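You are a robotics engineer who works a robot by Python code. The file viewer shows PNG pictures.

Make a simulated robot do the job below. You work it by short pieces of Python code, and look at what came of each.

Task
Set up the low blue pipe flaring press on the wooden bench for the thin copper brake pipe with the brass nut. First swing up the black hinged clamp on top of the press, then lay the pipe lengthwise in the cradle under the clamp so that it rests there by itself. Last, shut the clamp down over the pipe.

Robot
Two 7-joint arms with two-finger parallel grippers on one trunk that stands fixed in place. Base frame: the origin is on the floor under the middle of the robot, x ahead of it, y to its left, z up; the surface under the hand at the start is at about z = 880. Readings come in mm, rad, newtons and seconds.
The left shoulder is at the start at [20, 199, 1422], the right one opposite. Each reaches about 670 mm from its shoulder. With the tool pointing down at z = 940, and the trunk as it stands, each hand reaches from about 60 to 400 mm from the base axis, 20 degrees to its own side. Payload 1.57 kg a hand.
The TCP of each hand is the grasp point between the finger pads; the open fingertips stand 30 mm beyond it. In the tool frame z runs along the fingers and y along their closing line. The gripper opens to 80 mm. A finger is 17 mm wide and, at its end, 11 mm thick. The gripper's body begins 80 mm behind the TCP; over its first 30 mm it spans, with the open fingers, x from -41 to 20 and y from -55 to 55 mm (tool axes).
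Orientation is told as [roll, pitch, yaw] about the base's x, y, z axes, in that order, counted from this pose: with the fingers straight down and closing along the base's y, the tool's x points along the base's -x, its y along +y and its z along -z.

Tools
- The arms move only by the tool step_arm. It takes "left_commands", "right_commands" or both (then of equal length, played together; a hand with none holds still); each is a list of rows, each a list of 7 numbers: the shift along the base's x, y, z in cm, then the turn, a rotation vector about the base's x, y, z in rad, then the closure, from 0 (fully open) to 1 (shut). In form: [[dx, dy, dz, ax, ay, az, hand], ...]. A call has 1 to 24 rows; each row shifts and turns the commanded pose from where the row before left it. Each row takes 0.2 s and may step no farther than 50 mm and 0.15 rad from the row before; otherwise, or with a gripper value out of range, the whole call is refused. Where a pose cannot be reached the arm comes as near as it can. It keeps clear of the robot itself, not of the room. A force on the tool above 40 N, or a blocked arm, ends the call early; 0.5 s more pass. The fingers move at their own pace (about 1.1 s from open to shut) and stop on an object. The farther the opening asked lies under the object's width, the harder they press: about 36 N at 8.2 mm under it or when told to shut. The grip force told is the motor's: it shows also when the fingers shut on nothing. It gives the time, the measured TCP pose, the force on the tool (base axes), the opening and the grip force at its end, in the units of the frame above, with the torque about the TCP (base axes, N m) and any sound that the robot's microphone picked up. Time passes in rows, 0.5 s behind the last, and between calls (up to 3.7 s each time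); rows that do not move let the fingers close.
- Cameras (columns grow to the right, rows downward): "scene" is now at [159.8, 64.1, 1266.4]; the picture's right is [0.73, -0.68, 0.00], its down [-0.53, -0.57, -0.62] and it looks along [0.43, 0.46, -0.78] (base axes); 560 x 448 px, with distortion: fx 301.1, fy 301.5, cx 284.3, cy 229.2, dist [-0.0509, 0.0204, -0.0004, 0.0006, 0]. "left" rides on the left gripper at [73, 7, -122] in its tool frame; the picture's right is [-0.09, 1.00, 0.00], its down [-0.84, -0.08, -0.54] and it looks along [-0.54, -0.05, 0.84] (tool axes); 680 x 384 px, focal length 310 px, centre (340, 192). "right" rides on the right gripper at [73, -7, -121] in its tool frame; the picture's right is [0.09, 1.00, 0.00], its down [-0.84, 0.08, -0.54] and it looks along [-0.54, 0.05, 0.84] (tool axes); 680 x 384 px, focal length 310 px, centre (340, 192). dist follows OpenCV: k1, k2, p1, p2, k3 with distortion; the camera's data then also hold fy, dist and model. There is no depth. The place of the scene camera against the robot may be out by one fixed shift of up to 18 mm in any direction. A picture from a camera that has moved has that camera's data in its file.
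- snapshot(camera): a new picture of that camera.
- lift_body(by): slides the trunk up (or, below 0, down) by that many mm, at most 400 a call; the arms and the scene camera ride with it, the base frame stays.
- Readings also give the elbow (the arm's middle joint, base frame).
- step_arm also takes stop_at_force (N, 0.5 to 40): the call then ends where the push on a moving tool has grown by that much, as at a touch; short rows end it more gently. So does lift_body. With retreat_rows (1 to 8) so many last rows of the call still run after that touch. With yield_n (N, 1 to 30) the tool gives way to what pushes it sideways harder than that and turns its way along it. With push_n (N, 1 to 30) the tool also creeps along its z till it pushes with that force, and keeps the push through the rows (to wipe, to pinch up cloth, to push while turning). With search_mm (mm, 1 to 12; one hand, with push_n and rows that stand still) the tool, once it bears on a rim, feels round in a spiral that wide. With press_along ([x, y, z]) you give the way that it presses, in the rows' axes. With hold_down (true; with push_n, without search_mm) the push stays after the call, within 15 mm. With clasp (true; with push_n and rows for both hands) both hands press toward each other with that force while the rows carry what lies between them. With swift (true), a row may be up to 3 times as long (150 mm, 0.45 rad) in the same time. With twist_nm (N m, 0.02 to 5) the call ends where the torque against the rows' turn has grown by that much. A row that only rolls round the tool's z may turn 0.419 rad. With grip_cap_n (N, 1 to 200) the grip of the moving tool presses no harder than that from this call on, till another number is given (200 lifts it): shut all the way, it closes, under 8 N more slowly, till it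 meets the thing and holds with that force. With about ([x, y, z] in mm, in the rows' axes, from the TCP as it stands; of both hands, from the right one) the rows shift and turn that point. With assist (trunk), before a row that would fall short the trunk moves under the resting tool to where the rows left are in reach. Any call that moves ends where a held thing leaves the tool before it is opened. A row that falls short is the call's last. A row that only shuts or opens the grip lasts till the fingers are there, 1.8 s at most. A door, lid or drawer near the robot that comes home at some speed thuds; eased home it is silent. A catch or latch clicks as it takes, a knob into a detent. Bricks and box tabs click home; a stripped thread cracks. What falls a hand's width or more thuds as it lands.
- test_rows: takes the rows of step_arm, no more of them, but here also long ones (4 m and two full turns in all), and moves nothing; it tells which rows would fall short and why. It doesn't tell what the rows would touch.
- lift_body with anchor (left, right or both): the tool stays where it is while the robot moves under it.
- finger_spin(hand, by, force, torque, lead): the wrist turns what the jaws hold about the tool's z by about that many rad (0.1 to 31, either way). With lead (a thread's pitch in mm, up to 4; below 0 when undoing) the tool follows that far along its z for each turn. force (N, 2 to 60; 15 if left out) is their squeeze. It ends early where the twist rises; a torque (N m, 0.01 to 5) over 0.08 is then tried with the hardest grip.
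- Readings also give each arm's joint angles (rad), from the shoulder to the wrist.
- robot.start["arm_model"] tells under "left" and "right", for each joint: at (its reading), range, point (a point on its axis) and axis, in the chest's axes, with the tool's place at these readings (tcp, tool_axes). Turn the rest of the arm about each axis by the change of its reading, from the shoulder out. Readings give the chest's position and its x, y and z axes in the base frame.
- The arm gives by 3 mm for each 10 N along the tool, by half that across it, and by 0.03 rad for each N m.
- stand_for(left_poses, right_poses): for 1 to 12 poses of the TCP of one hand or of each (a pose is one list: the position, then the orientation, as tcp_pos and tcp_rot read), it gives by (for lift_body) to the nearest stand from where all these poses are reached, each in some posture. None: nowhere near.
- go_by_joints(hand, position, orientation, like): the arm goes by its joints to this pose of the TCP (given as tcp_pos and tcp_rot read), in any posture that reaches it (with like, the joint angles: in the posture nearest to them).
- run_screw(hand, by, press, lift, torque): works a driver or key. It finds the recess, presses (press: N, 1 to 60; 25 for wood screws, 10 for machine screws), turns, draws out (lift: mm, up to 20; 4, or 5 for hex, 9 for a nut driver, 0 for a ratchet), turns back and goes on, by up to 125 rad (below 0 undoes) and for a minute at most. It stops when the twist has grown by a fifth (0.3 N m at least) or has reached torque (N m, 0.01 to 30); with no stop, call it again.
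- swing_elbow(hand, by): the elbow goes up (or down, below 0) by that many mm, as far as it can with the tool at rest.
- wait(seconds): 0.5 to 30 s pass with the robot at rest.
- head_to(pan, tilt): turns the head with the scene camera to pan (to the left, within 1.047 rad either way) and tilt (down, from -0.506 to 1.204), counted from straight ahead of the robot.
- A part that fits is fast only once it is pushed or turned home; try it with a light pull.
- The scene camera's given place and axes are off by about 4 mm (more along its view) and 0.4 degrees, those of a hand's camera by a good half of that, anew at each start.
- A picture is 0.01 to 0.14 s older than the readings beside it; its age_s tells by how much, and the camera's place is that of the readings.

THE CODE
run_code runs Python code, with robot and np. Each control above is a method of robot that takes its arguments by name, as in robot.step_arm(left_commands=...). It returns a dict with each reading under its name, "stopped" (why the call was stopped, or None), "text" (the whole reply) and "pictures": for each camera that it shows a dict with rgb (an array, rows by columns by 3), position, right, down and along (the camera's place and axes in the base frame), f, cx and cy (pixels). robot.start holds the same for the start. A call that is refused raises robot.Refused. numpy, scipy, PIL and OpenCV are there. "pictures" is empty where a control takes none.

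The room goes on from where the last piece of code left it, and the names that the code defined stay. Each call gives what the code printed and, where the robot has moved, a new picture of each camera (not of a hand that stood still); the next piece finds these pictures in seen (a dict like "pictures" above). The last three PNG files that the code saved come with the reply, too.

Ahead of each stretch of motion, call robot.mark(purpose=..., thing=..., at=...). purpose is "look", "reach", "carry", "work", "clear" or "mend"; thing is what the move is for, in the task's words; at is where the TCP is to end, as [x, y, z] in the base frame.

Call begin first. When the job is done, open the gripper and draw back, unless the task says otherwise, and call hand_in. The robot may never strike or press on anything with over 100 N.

Request:
begin()

```text
The code runs in /workdir/runs/start0.
time: 0.0
left_tcp_pos: [285.3, 388.1, 1299.9]
left_tcp_rot: [-0.001, 0.0, 0.001]
left_wrist_force: [0.1, -0.9, -0.3]
left_ft_torque: [-0.01, -0.02, -0.05]
left_grip_width: 79.9
left_gripper_force: 0.1
left_joint angles: [1.199, 1.368, -0.773, 1.742, 1.571, -2.011, 0.346]
left_elbow: [86.2, 430.1, 1418.1]
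right_tcp_pos: [346.8, 38.7, 1280.2]
right_tcp_rot: [0.001, 0.0, 0.001]
right_wrist_force: [1.1, -0.5, 0.5]
right_ft_torque: [-0.01, 0.03, 0.0]
right_grip_width: 80.1
right_gripper_force: 0.1
right_joint angles: [1.628, -0.061, -1.347, 1.197, -1.597, 1.798, -1.88]
right_elbow: [257.1, -158.4, 1441.1]
trunk travel left (down, up): [-797.0, 443.0]
chest position: [0.9, -0.2, 1422.7]
chest axes: [[1.0, 0.0, 0.0], [0.0, 1.0, 0.0], [0.0, 0.0, 1.0]]
head pan, tilt: [0.819, 0.895]
at 0 s; pictures: scene, right, left
```

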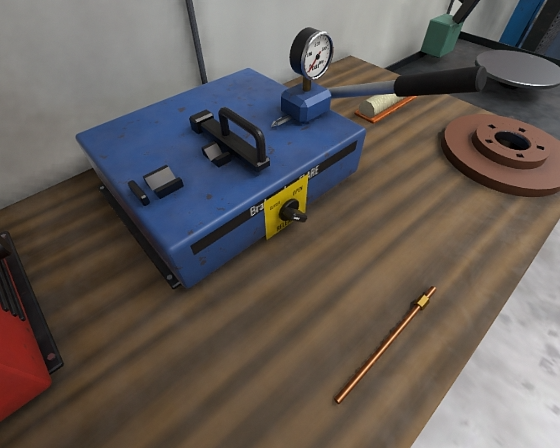

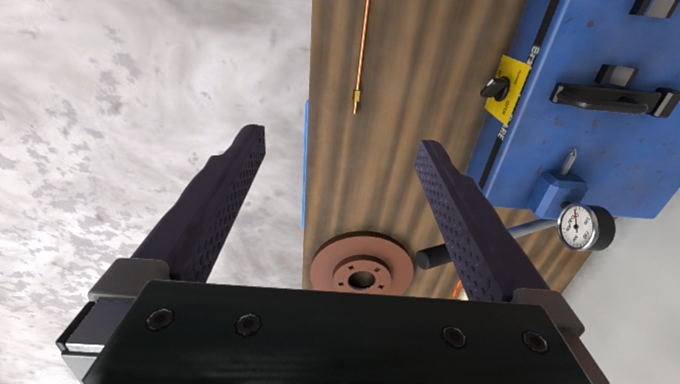

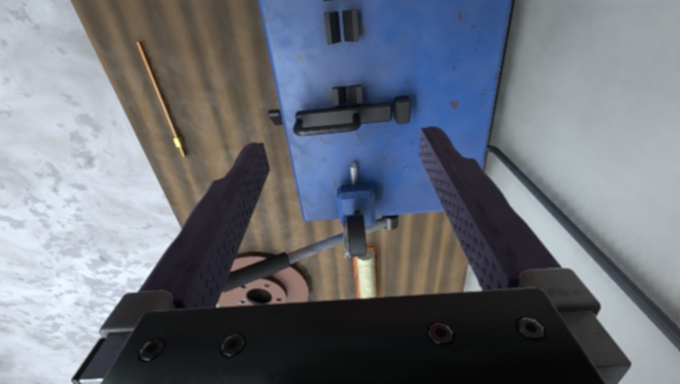

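```python
from PIL import Image
import cv2, json
S=robot.start
print(S.keys())
print(S['arm_model'])
for k,p in S['pictures'].items():
    print(k,{a:(b if a!='rgb' else b.shape) for a,b in p.items()})
P0=S['pictures']
def crop(p,box,s,name):
    im=Image.fromarray(p['rgb']).crop(box)
    im=im.resize((im.width*s,im.height*s),Image.BICUBIC)
    im.save(name)
crop(P0['scene'],(110,70,350,250),5,'a.png')
crop(P0['left'],(260,0,440,240),5,'b.png')
crop(P0['right'],(470,0,680,220),5,'c.png')
```

```text
dict_keys(['stopped', 'text', 'time', 'left_tcp_pos', 'left_tcp_rot', 'left_wrist_force', 'left_ft_torque', 'left_grip_width', 'left_gripper_force', 'left_joint angles', 'left_elbow', 'right_tcp_pos', 'right_tcp_rot', 'right_wrist_force', 'right_ft_torque', 'right_grip_width', 'right_gripper_force', 'right_joint angles', 'right_elbow', 'trunk travel left (down, up)', 'chest position', 'chest axes', 'head pan, tilt', 'pictures', 'arm_model'])
{'left': {'at': [1.19956, 1.36781, -0.77301, 1.74254, 1.5701, -2.0101, 0.34488], 'range': [[-1.15192, 2.96706], [-0.40143, 2.56563], [-2.56563, 2.56563], [0.03491, 2.51327], [-2.86234, 2.86234], [-2.00713, 2.00713], [-3.00197, 3.00197]], 'point': [[20.0, 137.8, 0.0], [20.0, 198.9, 0.0], [33.5, 269.2, -5.2], [88.4, 429.5, -6.5], [157.5, 432.6, 23.5], [285.4, 386.6, 87.4], [285.4, 386.6, 32.4]], 'axis': [[0.0, -1.0, 0.0], [0.3628, 0.0, 0.9319], [-0.1878, -0.9795, 0.0731], [0.4, -0.1443, -0.9051], [-0.8518, 0.3061, -0.4252], [-0.3381, -0.9411, -0.0002], [-0.0001, -0.0002, 1.0]], 'slides': [False, False, False, False, False, False, False], 'tcp': [285.4, 386.7, -122.6], 'tool_axes': [[-1.0, 0.0, -0.0001], [0.0, 1.0, 0.0002], [0.0001, 0.0002, -1.0]]}, 'right': {'at': [1.62857, -0.06161, -1.34687, 1.19712, -1.59767, 1.79682, -1.87885], 'range':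 [[-1.15192, 2.96706], [-0.40143, 2.56563], [-2.56563, 2.56563], [0.03491, 2.51327], [-2.86234, 2.86234], [-2.00713, 2.00713], [-3.00197, 3.00197]], 'point': [[20.0, -137.8, 0.0], [20.0, -198.9, 0.0], [91.5, -194.5, 4.1], [256.4, -158.7, 19.5], [302.4, -100.9, 34.7], [346.8, 38.5, 68.3], [346.8, 38.5, 13.3]], 'axis': [[0.0, -1.0, 0.0], [0.0577, 0.0, -0.9983], [0.9964, 0.0616, 0.0576], [-0.0426, -0.2217, 0.9742], [0.2959, 0.9285, 0.2242], [-0.9528, 0.3037, -0.0001], [0.0001, 0.0, -1.0]], 'slides': [False, False, False, False, False, False, False], 'tcp': [346.8, 38.5, -141.7], 'tool_axes': [[-1.0, 0.0004, -0.0001], [0.0004, 1.0, 0.0], [0.0001, 0.0, -1.0]]}}
scene {'position': array([ 159.8,   64.1, 1266.4]), 'right': array([ 0.7307, -0.6827,  0.    ]), 'down': array([-0.5331, -0.5705, -0.6248]), 'along': array([ 0.4265,  0.4565, -0.7808]), 'f': 301.1, 'cx': 284.3, 'cy': 229.2, 'fy': 301.5, 'dist': array([-0.0509,  0.0204, -0.0004,  0.0006,  0.    ]), 'model': 'radial', 'age_s': 0.1, 'rgb': (448, 560, 3)}
right {'position': array([ 273.4,   31.4, 1401.8]), 'right': array([-0.0921,  0.9958,  0.001 ]), 'down': array([0.8362, 0.0768, 0.543 ]), 'along': array([ 0.5406,  0.0508, -0.8397]), 'f': 310.5, 'cx': 340.0, 'cy': 192.0, 'age_s': 0.103, 'rgb': (384, 680, 3)}
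left {'position': array([ 213.7,  392.1, 1421. ]), 'right': array([ 0.0934,  0.9957, -0.0015]), 'down': array([ 0.8368, -0.0777,  0.542 ]), 'along': array([ 0.5395, -0.052 , -0.8404]), 'f': 310.5, 'cx': 340.0, 'cy': 192.0, 'age_s': 0.089, 'rgb': (384, 680, 3)}
at 0 s; pictures: a.png, b.png, c.png
```

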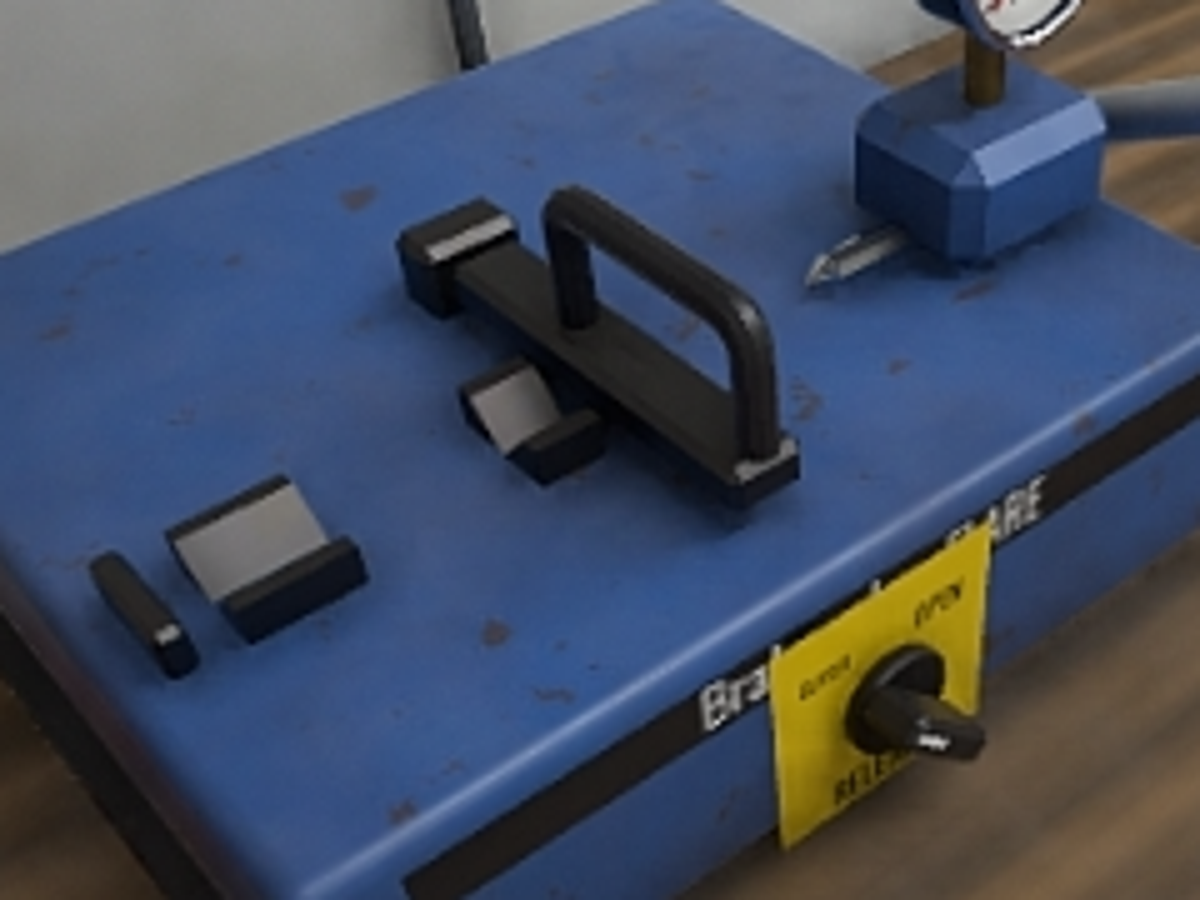

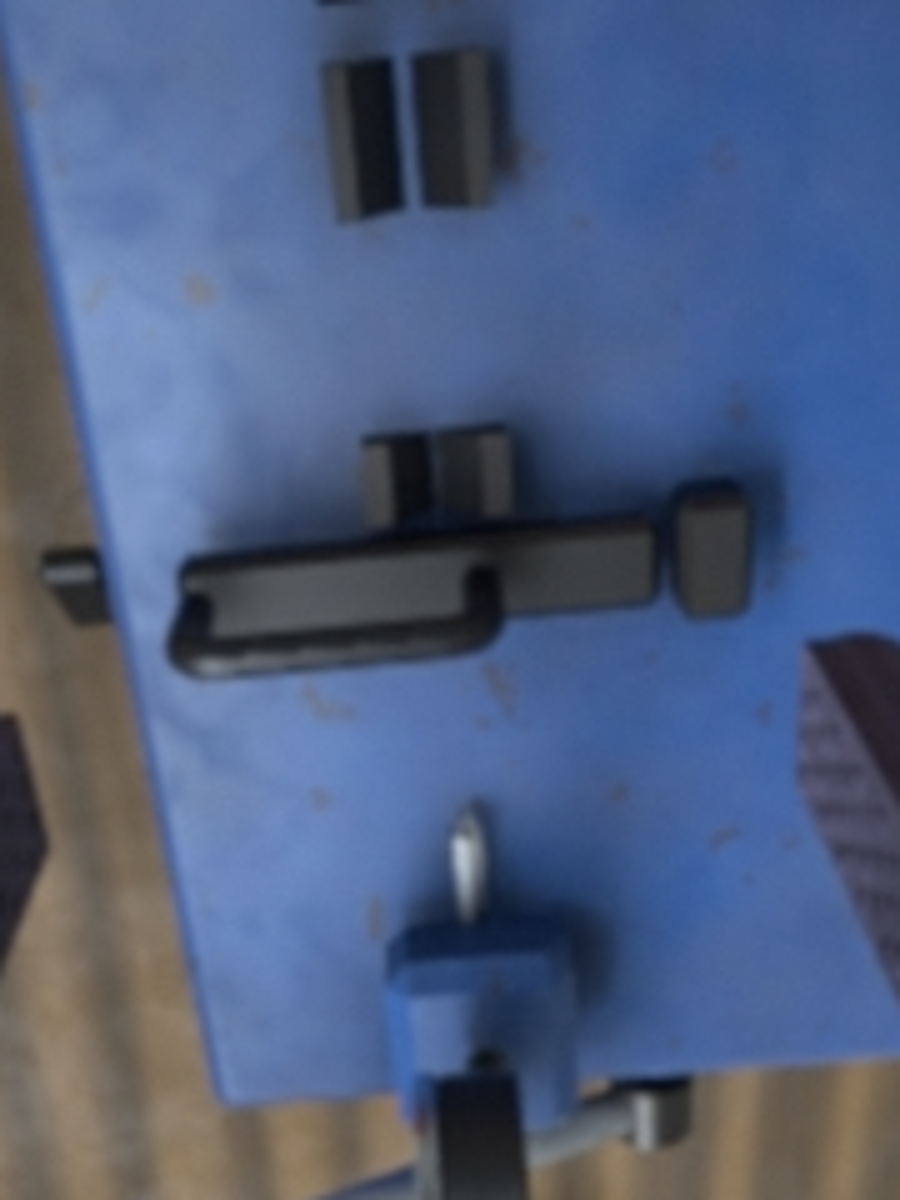

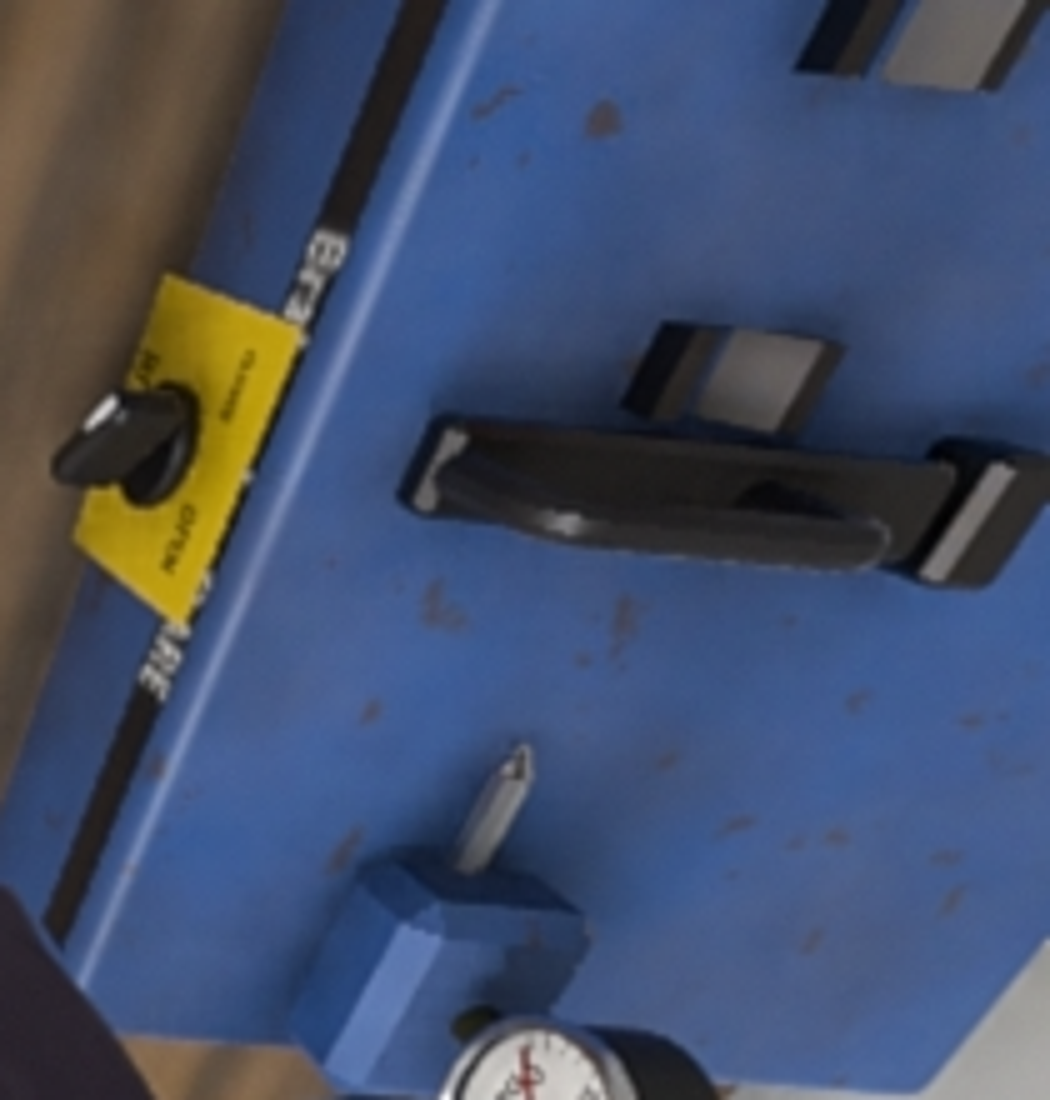

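```python
def ray(p,uv):
    u,v=uv
    if 'dist' in p:
        K=np.array([[p['f'],0,p['cx']],[0,p['fy'],p['cy']],[0,0,1]])
        xy=cv2.undistortPoints(np.array([[[u,v]]],float),K,np.array(p['dist'],float))[0,0]
    else:
        xy=[(u-p['cx'])/p['f'],(v-p['cy'])/p['f']]
    d=xy[0]*np.array(p['right'])+xy[1]*np.array(p['down'])+np.array(p['along'])
    return np.array(p['position'],float),d/np.linalg.norm(d)
def proj(p,X):
    X=np.atleast_2d(np.array(X,float))-p['position']
    c=np.stack([X@p['right'],X@p['down'],X@p['along']],1)
    if 'dist' in p:
        K=np.array([[p['f'],0,p['cx']],[0,p['fy'],p['cy']],[0,0,1]])
        return cv2.projectPoints(c,np.zeros(3),np.zeros(3),K,np.array(p['dist'],float))[0][:,0]
    return np.stack([p['cx']+p['f']*c[:,0]/c[:,2],p['cy']+p['f']*c[:,1]/c[:,2]],1)
def tri(*obs):
    A=np.zeros((3,3));b=np.zeros(3);R=[]
    for p,uv in obs:
        o,d=ray(p,uv);M=np.eye(3)-np.outer(d,d);A+=M;b+=M@o;R.append((o,M))
    X=np.linalg.solve(A,b)
    return X.round(1),[round(float(np.linalg.norm(M@(X-o))),1) for o,M in R]
def onz(p,uv,z):
    o,d=ray(p,uv);return (o+d*(z-o[2])/d[2]).round(1)
sc,le,ri=P0['scene'],P0['left'],P0['right']
fs=lambda x,y:(sc,(110+x/5-.5,70+y/5-.5))
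fl=lambda x,y:(le,(260+x/5-.5,y/5-.5))
fr=lambda x,y:(ri,(470+x/5-.5,y/5-.5))
F={
'ram tip':[fs(808,285),fl(467,808),fr(525,745)],
'rust':[fs(495,633),fl(199,289),fr(603,119)],
'V2 far top -x':[fs(460,390),fl(510,428),fr(843,343)],
'V1 far top +x':[fs(283,475),fl(492,205),fr(997,92)],
'V1 near top +x':[fs(358,545),fl(338,222),fr(835,75)],
'V2 near top -x':[fs(535,460),fl(362,442),fr(700,325)],
'hinge top ctr':[fs(452,222),fl(713,555),fr(1000,520)],
'handle front top':[fs(752,300),fl(200,660),fr(560,520)],
'handle back top':[fs(567,192),fl(480,635),fr(870,540)],
'plate front -x':[fs(742,488),fl(183,570),fr(445,425)],
}
for k,o in F.items():
    print(k,tri(*o),tri(*o[1:]))
crop(sc,(320,270,450,420),6,'a.png')
crop(le,(120,30,210,170),6,'b.png')
crop(ri,(330,0,400,130),6,'c.png')
```

```text
ram tip (array([433.9, 389.3, 993.1]), [3.0, 1.4, 3.5]) (array([435. , 390.5, 987.8]), [1.4, 1.4])
rust (array([278.3, 331.8, 987.2]), [3.0, 1.7, 3.1]) (array([279.2, 331.3, 983.1]), [1.4, 1.4])
V2 far top -x (array([319.4, 409. , 999.6]), [3.3, 1.1, 4.1]) (array([320.3, 410.2, 992.7]), [0.9, 0.9])
V1 far top +x (array([ 264.1,  408.1, 1001.6]), [3.5, 1.5, 3.5]) (array([265.2, 408.6, 996.3]), [1.0, 1.0])
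V1 near top +x (array([ 264.5,  370.2, 1000.6]), [3.3, 1.5, 3.4]) (array([265.5, 370.1, 995.7]), [1.1, 1.1])
V2 near top -x (array([318.7, 370.2, 998.9]), [2.2, 1.1, 2.7]) (array([319.5, 370.3, 995. ]), [1.1, 1.1])
hinge top ctr (array([ 353.5,  459.7, 1016.6]), [4.1, 1.5, 4.9]) (array([ 355.3,  462.4, 1007.8]), [0.7, 0.7])
handle front top (array([ 358.4,  323.6, 1049. ]), [5.9, 3.1, 5.9]) (array([ 358.9,  324.8, 1039.7]), [1.5, 1.5])
handle back top (array([ 355.7,  395.5, 1051.1]), [4.4, 2.1, 5.6]) (array([ 356.8,  397.3, 1043.1]), [2.3, 2.3])
plate front -x (array([ 347.8,  316.8, 1003.2]), [2.8, 1.3, 3.7]) (array([348.3, 317. , 998. ]), [1.6, 1.6])
at 0 s; pictures: a.png, b.png, c.png
```

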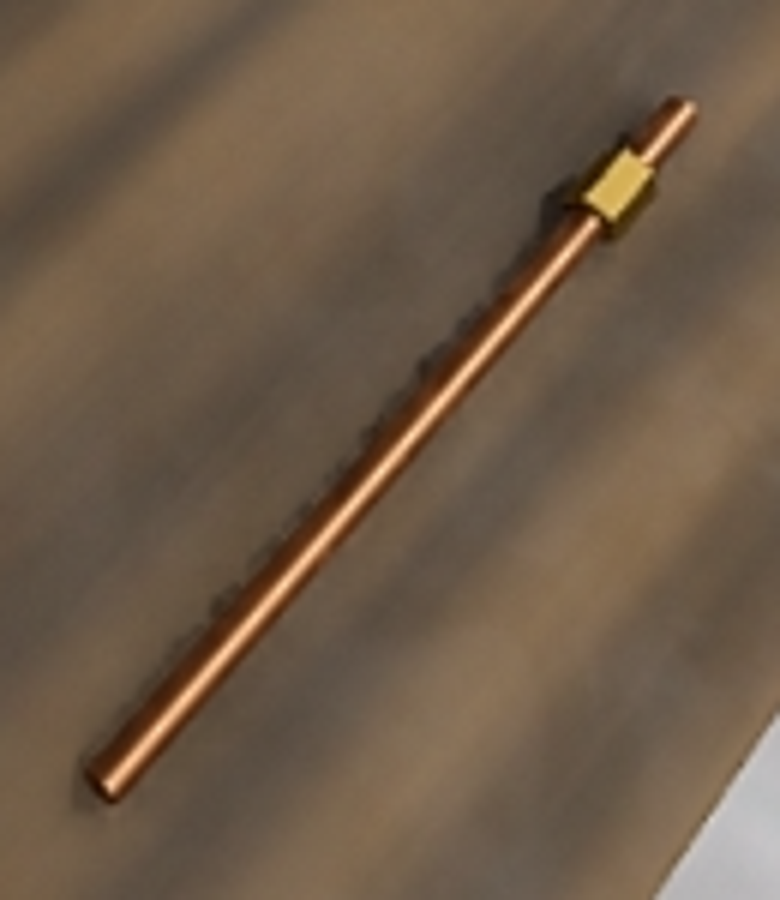

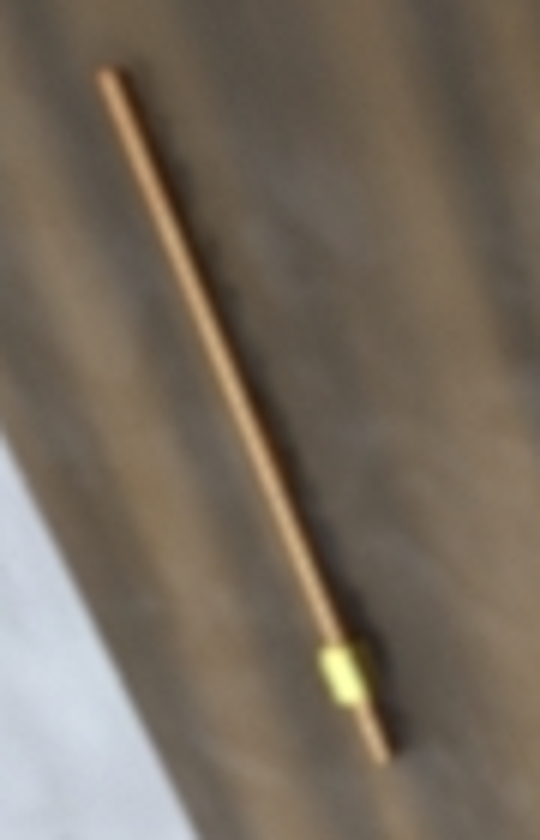

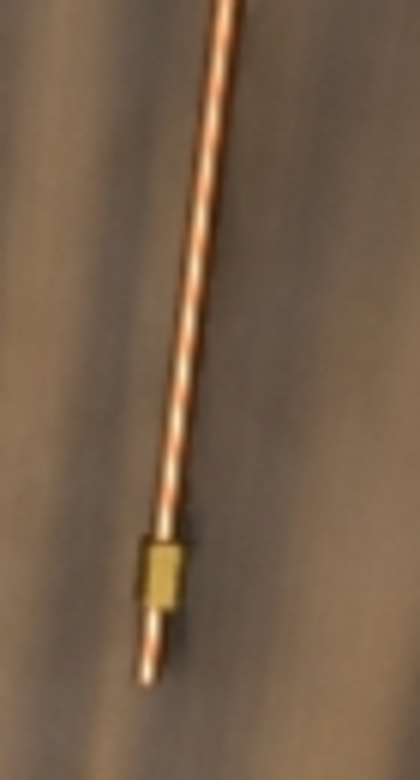

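```python
from scipy.optimize import least_squares
from scipy.spatial.transform import Rotation as Rot
gs=lambda x,y:(sc,(320+x/6-.5,270+y/6-.5))
gl=lambda x,y:(le,(120+x/6-.5,30+y/6-.5))
gr=lambda x,y:(ri,(330+x/6-.5,y/6-.5))
F['pipe nut end']=[gs(684,104),gl(384,762),gr(146,684)]
F['nut']=[gs(616,192),gl(347,675),gr(160,575)]
F['pipe far end']=[gs(102,785),gl(107,70)]
F['rust2']=[fs(807,402),fl(325,700),fr(440,605)]
F['rust3']=[fs(899,367),fl(320,799),fr(371,712)]
F['rust4']=[fs(970,291),fl(375,918),fr(343,852)]
for k in ['pipe nut end','nut','pipe far end','rust2','rust3','rust4']:
    print(k,tri(*F[k]), tri(*F[k][1:]) if len(F[k])>2 else '')
def adj(p,q):
    p2=dict(p);R=Rot.from_rotvec(q[3:6]).as_matrix()
    p2['position']=p['position']+q[:3]
    for a in ['right','down','along']:p2[a]=R@p[a]
    return p2
keys=[k for k in F if 'handle' not in k and 'hinge' not in k]
def res(x):
    cams={id(sc):adj(sc,x[:6]),id(le):adj(le,x[6:12]),id(ri):adj(ri,x[12:18])}
    r=[x[:3]/9,x[3:6]/0.005,x[6:9]/1.5,x[9:12]/0.003,x[12:15]/1.5,x[15:18]/0.003]
    for i,k in enumerate(keys):
        for p,uv in F[k]:
            r.append((proj(cams[id(p)],x[18+3*i:21+3*i])[0]-uv)/0.5)
    return np.concatenate(r)
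x0=np.concatenate([np.zeros(18)]+[tri(*F[k])[0] for k in keys])
s=least_squares(res,x0,x_scale='jac',loss='soft_l1')
np.set_printoptions(suppress=True,precision=3)
print(s.cost,s.x[:18].reshape(3,6))
cams={id(sc):adj(sc,s.x[:6]),id(le):adj(le,s.x[6:12]),id(ri):adj(ri,s.x[12:18])}
scA,leA,riA=cams[id(sc)],cams[id(le)],cams[id(ri)]
for k in F: print(k,tri(*[(cams[id(p)],uv) for p,uv in F[k]]))
```

```text
pipe nut end (array([446.7,  69. , 888.9]), [3.8, 1.8, 3.3]) (array([445.4,  71.4, 890.2]), [1.7, 1.7])
nut (array([416.2,  68.7, 888.7]), [4.0, 2.2, 3.8]) (array([414.8,  71.6, 891.5]), [2.0, 2.0])
pipe far end (array([246.7,  65.9, 877.9]), [2.6, 2.6]) 
rust2 (array([397.4, 349.3, 987.6]), [3.4, 1.7, 3.5]) (array([398. , 350.2, 981.7]), [1.0, 1.0])
rust3 (array([430. , 343.9, 987.5]), [3.1, 1.6, 3.1]) (array([430.7, 344.8, 982.6]), [1.0, 1.0])
rust4 (array([474.6, 356.5, 988. ]), [3.4, 1.7, 3.5]) (array([476.4, 357.5, 981.9]), [0.8, 0.8])
10.598493074140055 [[  5.956   5.06  -13.295  -0.003  -0.001   0.006]
 [ -0.681  -0.17    0.147   0.001   0.002  -0.003]
 [  0.509   0.047   0.061  -0.     -0.001  -0.   ]]
ram tip (array([435. , 390.3, 986.9]), [0.3, 0.5, 0.3])
rust (array([278.8, 331.5, 982.4]), [0.4, 0.3, 0.2])
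V2 far top -x (array([320.4, 410. , 992.8]), [0.7, 0.5, 0.3])
V1 far top +x (array([264.9, 409. , 994.8]), [0.4, 0.2, 0.4])
V1 near top +x (array([265.2, 370.4, 994.8]), [0.1, 0.1, 0.1])
V2 near top -x (array([319.4, 370.5, 993. ]), [0.7, 0.3, 0.7])
hinge top ctr (array([ 355.1,  461.9, 1008.6]), [0.7, 0.5, 0.7])
handle front top (array([ 358.9,  323.7, 1043.4]), [3.1, 2.0, 2.3])
handle back top (array([ 356.9,  396.6, 1044.1]), [1.3, 0.9, 1.9])
plate front -x (array([348.1, 316.7, 998.4]), [0.6, 0.3, 0.8])
pipe nut end (array([444.6,  71.1, 889.8]), [0.3, 0.2, 0.3])
nut (array([414.3,  70.8, 890. ]), [0.5, 0.4, 0.4])
pipe far end (array([245.8,  71. , 887.1]), [0.2, 0.2])
rust2 (array([398. , 349.7, 982.1]), [0.9, 0.7, 0.3])
rust3 (array([430.5, 344.3, 982.2]), [0.2, 0.2, 0.2])
rust4 (array([475.4, 357.2, 982.3]), [1.1, 0.3, 1.0])
at 0 s; pictures: none, as the robot has not moved
```

```python
def cropg(p,box,s,name,gamma=0.6,pts=None,lines=None):
    a=(255*(p['rgb']/255.)**gamma).astype(np.uint8)
    im=Image.fromarray(a).crop(box)
    im=np.array(im.resize((im.width*s,im.height*s),Image.BICUBIC))
    T=lambda X:((proj(p,X)+.5-np.array(box[:2]))*s)
    if pts is not None:
        for q in T(pts): cv2.circle(im,(int(q[0]),int(q[1])),3,(255,0,0),-1)
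    if lines is not None:
        for L in lines:
            cv2.polylines(im,[T(L).round().astype(np.int32)],False,(0,255,0),1,cv2.LINE_AA)
    Image.fromarray(im).save(name)
cropg(scA,(180,95,290,185),10,'a.png')
cropg(scA,(115,150,200,220),12,'b.png')
cropg(riA,(540,55,680,130),9,'c.png')
```

```text
at 0 s; pictures: a.png, b.png, c.png
```

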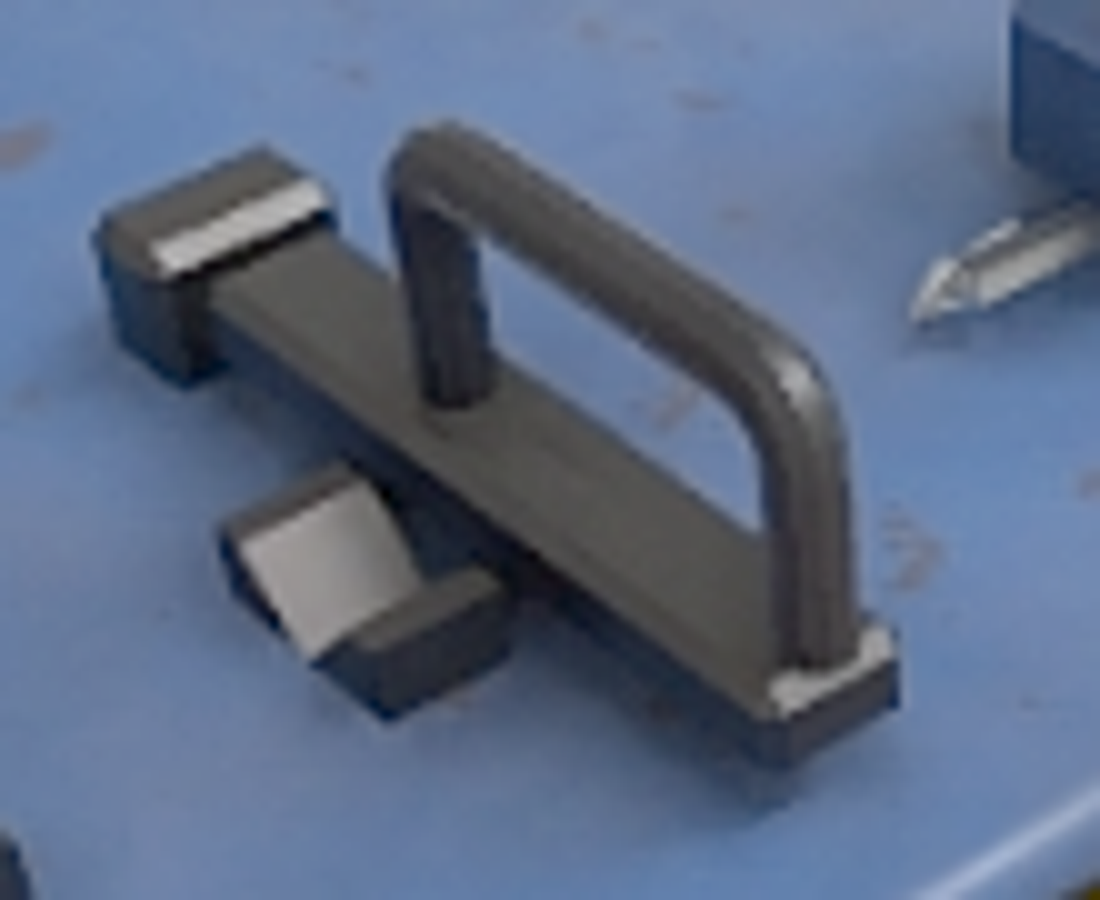

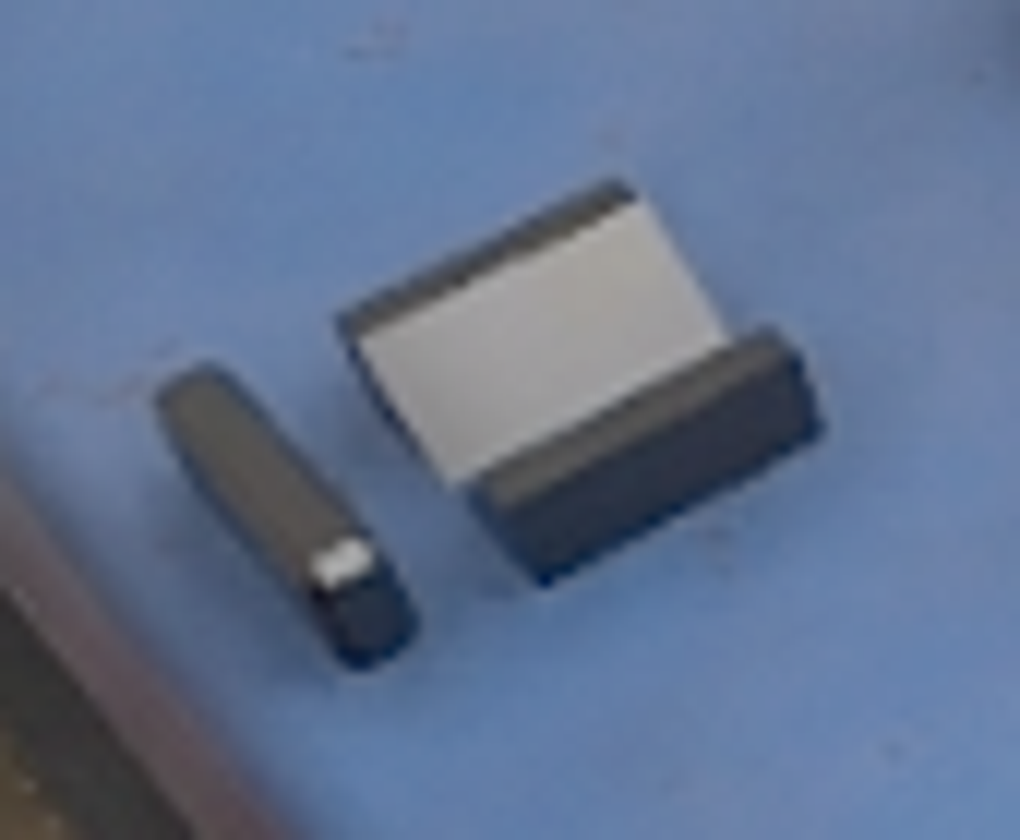

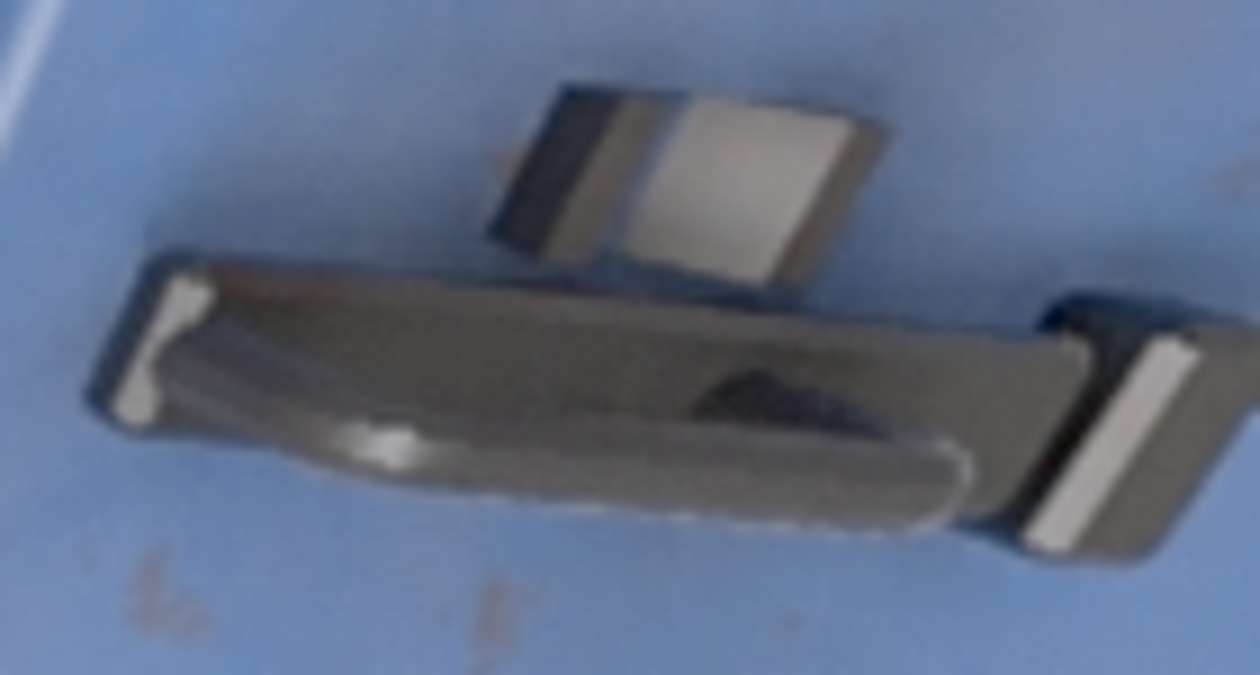

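```python
a_=lambda x,y:(180+x/10-.5,95+y/10-.5)
b_=lambda x,y:(115+x/12-.5,150+y/12-.5)
c_=lambda x,y:(540+x/9-.5,55+y/9-.5)
Z=982.2
print('V1 base',onz(scA,b_(543,587),Z),onz(scA,b_(826,432),Z))
print('V1 top',[onz(scA,b_(*q),994.8) for q in [(335,317),(618,177),(358,340),(640,202),(478,487),(503,512),(768,325),(795,350)]])
print('stop base',onz(scA,b_(355,672),Z),onz(scA,b_(418,638),Z))
print('stop top',[onz(scA,b_(*q),997) for q in [(155,392),(215,362),(315,580),(372,548)]])
print('V2 base',onz(scA,a_(390,722),Z),onz(scA,a_(512,655),Z))
print('hinge base',onz(scA,a_(185,390),Z),onz(scA,a_(120,345),Z))
print('post base', tri((scA,a_(458,385)),(riA,c_(745,400)),(leA,fl(482,580)[1])))
print('front post base', tri((scA,a_(818,650)),(riA,c_(190,355)),(leA,fl(197,607)[1])))
print('hinge bevel',tri((scA,a_(160,262)),(riA,c_(1175,343))),tri((scA,a_(318,192)),(riA,c_(1047,545))))
print('plate bevel',tri((scA,a_(775,700)),(riA,c_(195,280))),tri((scA,a_(885,638)),(riA,c_(130,418))))
def box(x0,x1,y0,y1,z0,z1):
    L=[]
    for z in (z0,z1):L.append([[x0,y0,z],[x1,y0,z],[x1,y1,z],[x0,y1,z],[x0,y0,z]])
    for x in (x0,x1):
        for y in (y0,y1):L.append([[x,y,z0],[x,y,z1]])
    return L
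L=box(346,370,315,448,992,1002)+box(340,374,452,472,982,1010)+[[[358,322,1002],[358,322,1044],[358,400,1044],[358,400,1002]]]
cropg(scA,(180,95,290,185),10,'a.png',lines=L)
cropg(leA,(280,70,420,150),9,'b.png',lines=L)
cropg(riA,(540,55,680,130),9,'c.png',lines=L)
```

```text
V1 base [230.7 370.7 982.2] [265.1 370.9 982.2]
V1 top [array([230.6, 409.3, 994.8]), array([264.8, 409.2, 994.8]), array([230.7, 404.1, 994.8]), array([264.4, 403.6, 994.8]), array([229.6, 374.4, 994.8]), array([229.8, 369.3, 994.8]), array([264.5, 375.8, 994.8]), array([264.6, 370.3, 994.8])]
stop base [210.3 373.  982.2] [217.4 373.  982.2]
stop top [array([210.5, 408.5, 997. ]), array([217.3, 408.6, 997. ]), array([210.6, 370.9, 997. ]), array([216.9, 371.1, 997. ])]
V2 base [320.8 370.7 982.2] [342.  371.  982.2]
hinge base [343.1 458.7 982.2] [342.2 476.5 982.2]
post base (array([ 356.3,  399.5, 1006.1]), [0.7, 0.7, 0.1])
front post base (array([ 357.3,  320.1, 1004.3]), [0.2, 0.1, 0.2])
hinge bevel (array([ 342.6,  455.3, 1006.1]), [0.1, 0.1]) (array([ 372. ,  457.6, 1004.7]), [0.1, 0.1])
plate bevel (array([ 347.4,  316.5, 1003.7]), [0.2, 0.2]) (array([ 367. ,  317.5, 1002.5]), [0.3, 0.3])
at 0 s; pictures: a.png, b.png, c.png
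```

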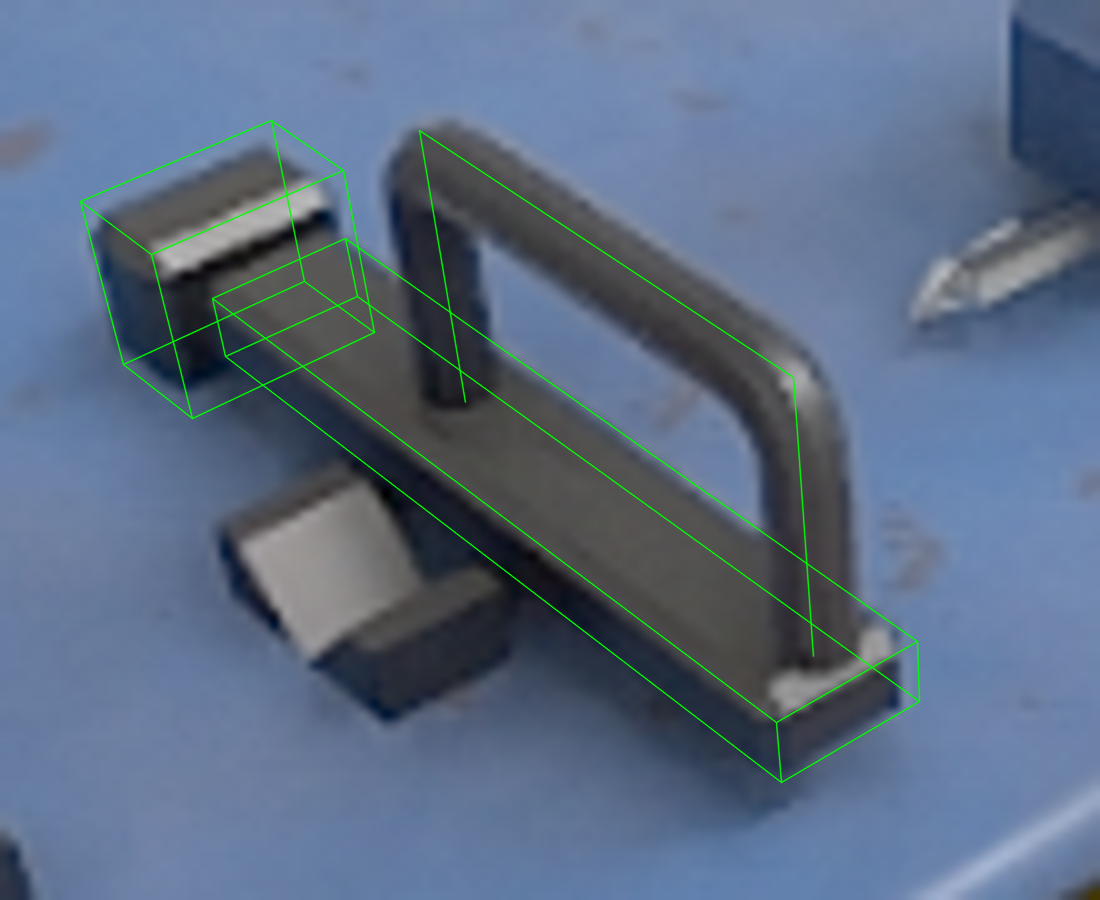

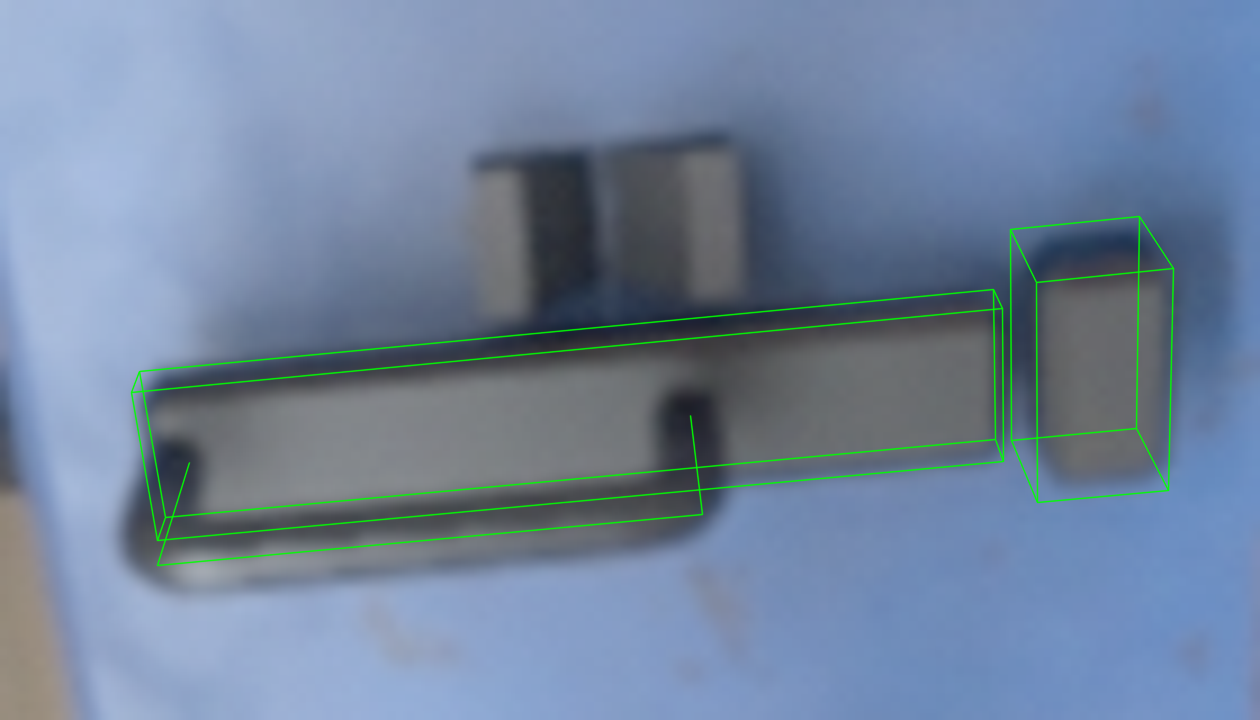

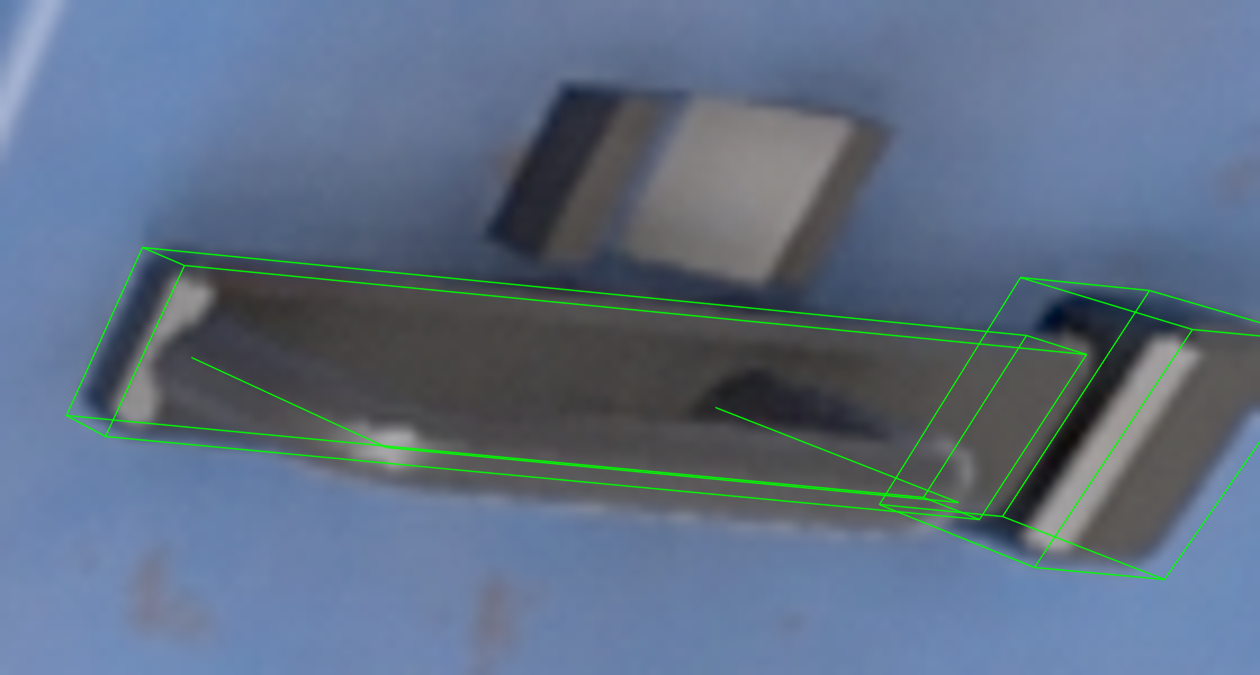

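```python
print('gauge',tri((scA,(312,53)),(riA,(585,227)),(leA,(355,235))))
print('lever end',tri((scA,(482,78)),(riA,(421,260))))
print('press corners',onz(scA,(76,135),Z),onz(scA,(248,68),Z),onz(scA,(170,250),Z),onz(scA,(366,128),Z))
print('bench back',onz(scA,(0,207),883),onz(scA,(90,168),883),onz(scA,(350,56),883))
print('bench front',onz(scA,(412,447),883),onz(scA,(559,215),883))
R0=np.diag([-1.,1,-1])
def Rt(rpy): return Rot.from_euler('xyz',rpy).as_matrix()@R0
def rpy_of(R): return Rot.from_matrix(R@R0.T).as_euler('xyz')
def Rtool(tilt,yaw): return Rot.from_rotvec([np.radians(tilt),0,0]).as_matrix()@Rot.from_rotvec([0,0,np.radians(yaw)]).as_matrix()@R0
def rows_from(poses,p,R):
    out=[]
    for q,Q,g in poses:
        out.append([*((np.array(q)-p)/10),*Rot.from_matrix(Q@R.T).as_rotvec(),g]);p=np.array(q,float);R=Q
    return [[float(v) for v in r] for r in out]
H=np.array([357,448,1000.]);C0=np.array([357,324,1038.])
def corner(a,H=H,C0=C0): return H+Rot.from_rotvec([-np.radians(a),0,0]).apply(C0-H)
pL=np.array(S['left_tcp_pos']);RL=Rt(S['left_tcp_rot'])
for yaw in (-90,90):
    poses=[]
    for a in range(0,121,15):
        R=Rtool(45-a*25/105,yaw);poses.append((corner(a)-12*R[:,2],R,0.5))
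    r=robot.test_rows(left_commands=rows_from(poses,pL,RL));print(yaw,r['text'])
r=robot.test_rows(left_commands=rows_from([([320,200,1050],R0,.5),([320,71,960],R0,.5),([320,71,912],R0,.5),([320,100,1050],R0,.5),([300,390,1060],R0,.5),([300,390,1010],R0,.5)],pL,RL),right_commands=[[-4,-20,0,0,0,0,0]]+[[0]*7]*5);print(r['text'])
```

```text
gauge (array([ 509.6,  384.2, 1077. ]), [1.3, 0.5, 0.8])
lever end (array([ 570.3,  169.9, 1097.2]), [0.0, 0.0])
press corners [199.4 589.9 982.2] [545.  589.3 982.2] [200.7 291.1 982.2] [548.4 291.  982.2]
bench back [ 39.1 652.8 883. ] [193.9 648.1 883. ] [961.6 640.1 883. ]
bench front [270.5  -9.8 883. ] [728.8  -5.6 883. ]
-90 every row is in reach
90 left hand would fall short: row 1 (row 1: the arm would meet the robot's body; short by 265.0 mm and 1.676 rad; another posture of the arm reaches the last pose; with assist the robot looks for a place from which the rows are in reach)
right hand would fall short: row 1, 2, 3, 4, 5, 6 (row 1: the arm would meet the robot's body; short by 9.0 mm and 0.0 rad; the last pose is in reach with the trunk moved by 50.0 mm; with assist the robot looks for a place from which the rows are in reach)
at 0 s; pictures: scene
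```

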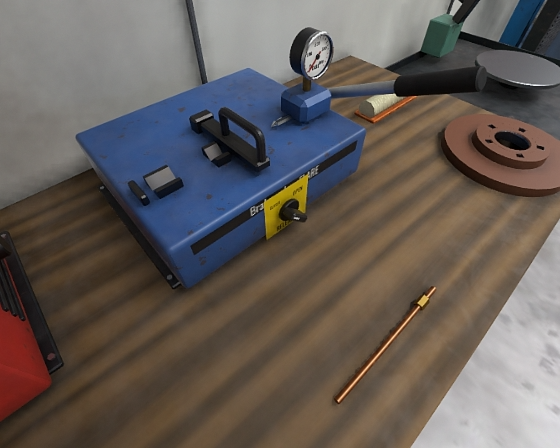

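```python
from scipy.spatial.transform import Slerp
def ease(n):
    t=np.arange(1,n+1)/n
    return 0.5*t+0.5*(3*t**2-2*t**3)
def bez(P,s):
    P=[np.array(p,float) for p in P]
    while len(P)>1:P=[(1-s)*a+s*b for a,b in zip(P[:-1],P[1:])]
    return P[0]
def path(P,Ra,Rb,ga,gb,n):
    sl=Slerp([0,1],Rot.from_matrix([Ra,Rb]))
    return [(bez(P,s),sl(min(s,1)).as_matrix(),ga+(gb-ga)*min(s,1)) for s in ease(n)]
def show(r,h='left'):
    print('t',r['time'],'stopped',r['stopped'])
    for k in ['tcp_pos','tcp_rot','wrist_force','ft_torque','grip_width','gripper_force','joint angles','elbow']:print(' ',k,r[h+'_'+k])
    print('  chest',r['chest position'],[ (k,r[k]) for k in r if 'sound' in k])
Rg=Rtool(45,-90)
pre=C0-70*Rg[:,2]
pR=np.array(S['right_tcp_pos']);RR=Rt(S['right_tcp_rot'])
lrows=rows_from(path([pL,[350,275,1170],pre],RL,Rg,0,0.5,16),pL,RL)
rp=path([pR,[360,-170,1250]],RR,RR,0,0,10);rp+= [rp[-1]]*6
rrows=rows_from(rp,pR,RR)
t=robot.test_rows(left_commands=lrows,right_commands=rrows)['text'];print(t)
if t.startswith('every'):
    robot.mark(purpose='reach',thing='black hinged clamp',at=[float(v) for v in C0-12*Rg[:,2]])
    r=robot.step_arm(left_commands=lrows,right_commands=rrows);print(r['text'])
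    cp,cR=pre.copy(),Rg.copy();print(pre,rpy_of(Rg))
```

```text
every row is in reach
time: 3.7
left_tcp_pos: [356.5, 274.3, 1087.1]
left_tcp_rot: [-0.002, 0.789, -1.574]
left_wrist_force: [0.8, 0.0, 0.4]
left_ft_torque: [-0.01, -0.02, 0.0]
left_grip_width: 39.8
left_gripper_force: 0.0
left_joint angles: [1.285, 0.419, -1.927, 1.349, 1.009, -1.758, -0.482]
left_elbow: [235.7, 274.4, 1346.2]
right_tcp_pos: [359.6, -169.1, 1249.9]
right_tcp_rot: [0.001, 0.0, 0.001]
right_wrist_force: [-0.3, -0.5, 0.3]
right_ft_torque: [0.04, -0.01, -0.02]
right_grip_width: 80.1
right_gripper_force: 0.0
right_joint angles: [1.552, 0.712, -1.381, 1.695, -1.564, 1.749, -2.159]
right_elbow: [221.4, -335.2, 1423.3]
left joints allow a turn about the tool's z of: [2.618, -3.665]
right joints allow a turn about the tool's z of: [5.061, -0.698]
trunk travel left (down, up): [-797.0, 443.0]
chest position: [0.5, 0.8, 1419.7]
chest axes: [[1.0, 0.0, 0.0], [0.0, 1.0, 0.0], [0.0, 0.0, 1.0]]
head pan, tilt: [0.819, 0.895]
[ 357.     274.503 1087.497] [ 0.     0.785 -1.571]
at 4 s; pictures: scene, right, left
```

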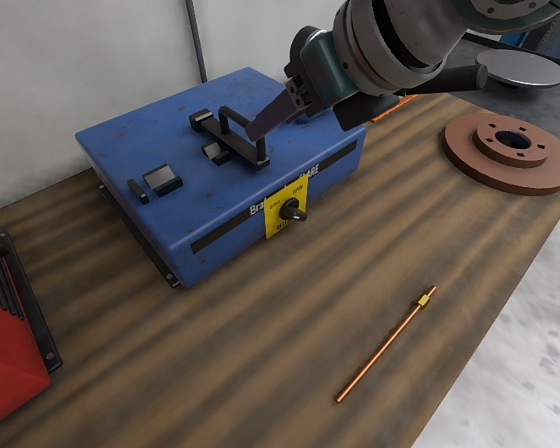

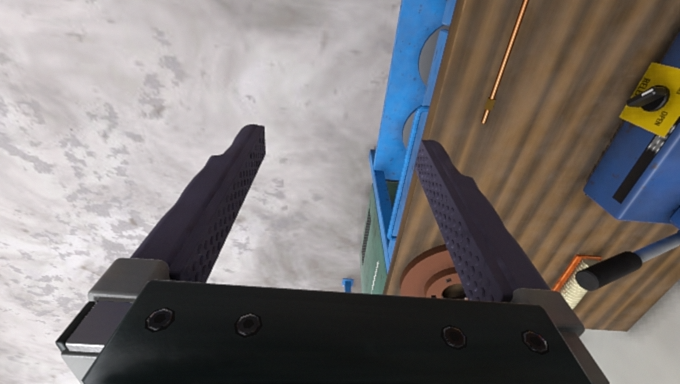

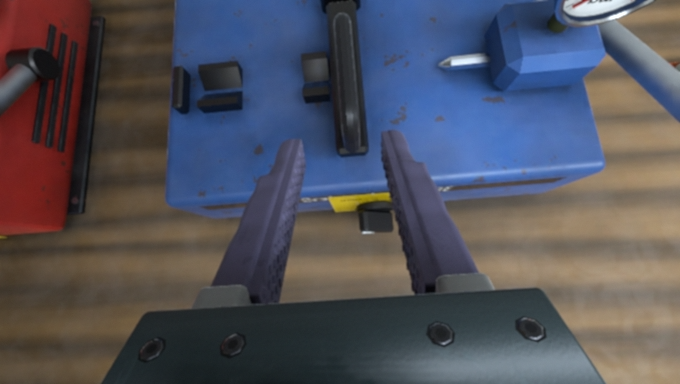

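```python
P1=dict(seen)
def handfix(p,p0=le,pA=leA):
    B0=np.stack([p0['right'],p0['down'],p0['along']],1);BA=np.stack([pA['right'],pA['down'],pA['along']],1)
    B=np.stack([p['right'],p['down'],p['along']],1)
    B2=B@B0.T@BA;q=dict(p);q['position']=p['position']+B@B0.T@(pA['position']-p0['position'])
    q['right'],q['down'],q['along']=B2.T
    return q
l1=handfix(P1['left']);s1=adj(P1['scene'],s.x[:6]);qs=s.x[:6].copy()
def clampL(a,H=H):
    L=box(346,368,315,448,995,1005)+[[[357,320,1005],[357,320,1042],[357,400,1042],[357,400,1005]]]
    Q=Rot.from_rotvec([-np.radians(a),0,0])
    return [H+Q.apply(np.array(l)-H) for l in L]
def fingL(r,h='left'):
    p=np.array(r[h+'_tcp_pos']);R=Rt(r[h+'_tcp_rot']);w=r[h+'_grip_width']/2
    return [[p+R@np.array(v) for v in [[8.5,sg*w,0],[8.5,sg*w,30],[-8.5,sg*w,30],[-8.5,sg*w,0]]] for sg in (1,-1)]
fixed=box(230.5,265,370.5,409.5,982,995)+box(320,342,370.5,409.5,982,995)+box(210,217.4,371,409,982,997)+box(342,372,455,474,982,1007)
cropg(l1,(270,0,430,170),6,'a.png',lines=clampL(0)+fingL(r)+fixed)
cropg(l1,(160,0,520,170),3,'b.png',lines=fixed,pts=[[435,390.3,986.9],[278.8,331.5,982.4],[430.5,344.3,982.2],[475.4,357.2,982.3]])
cropg(l1,(270,0,430,170),6,'c.png')
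```

```text
at 4 s; pictures: a.png, b.png, c.png
```

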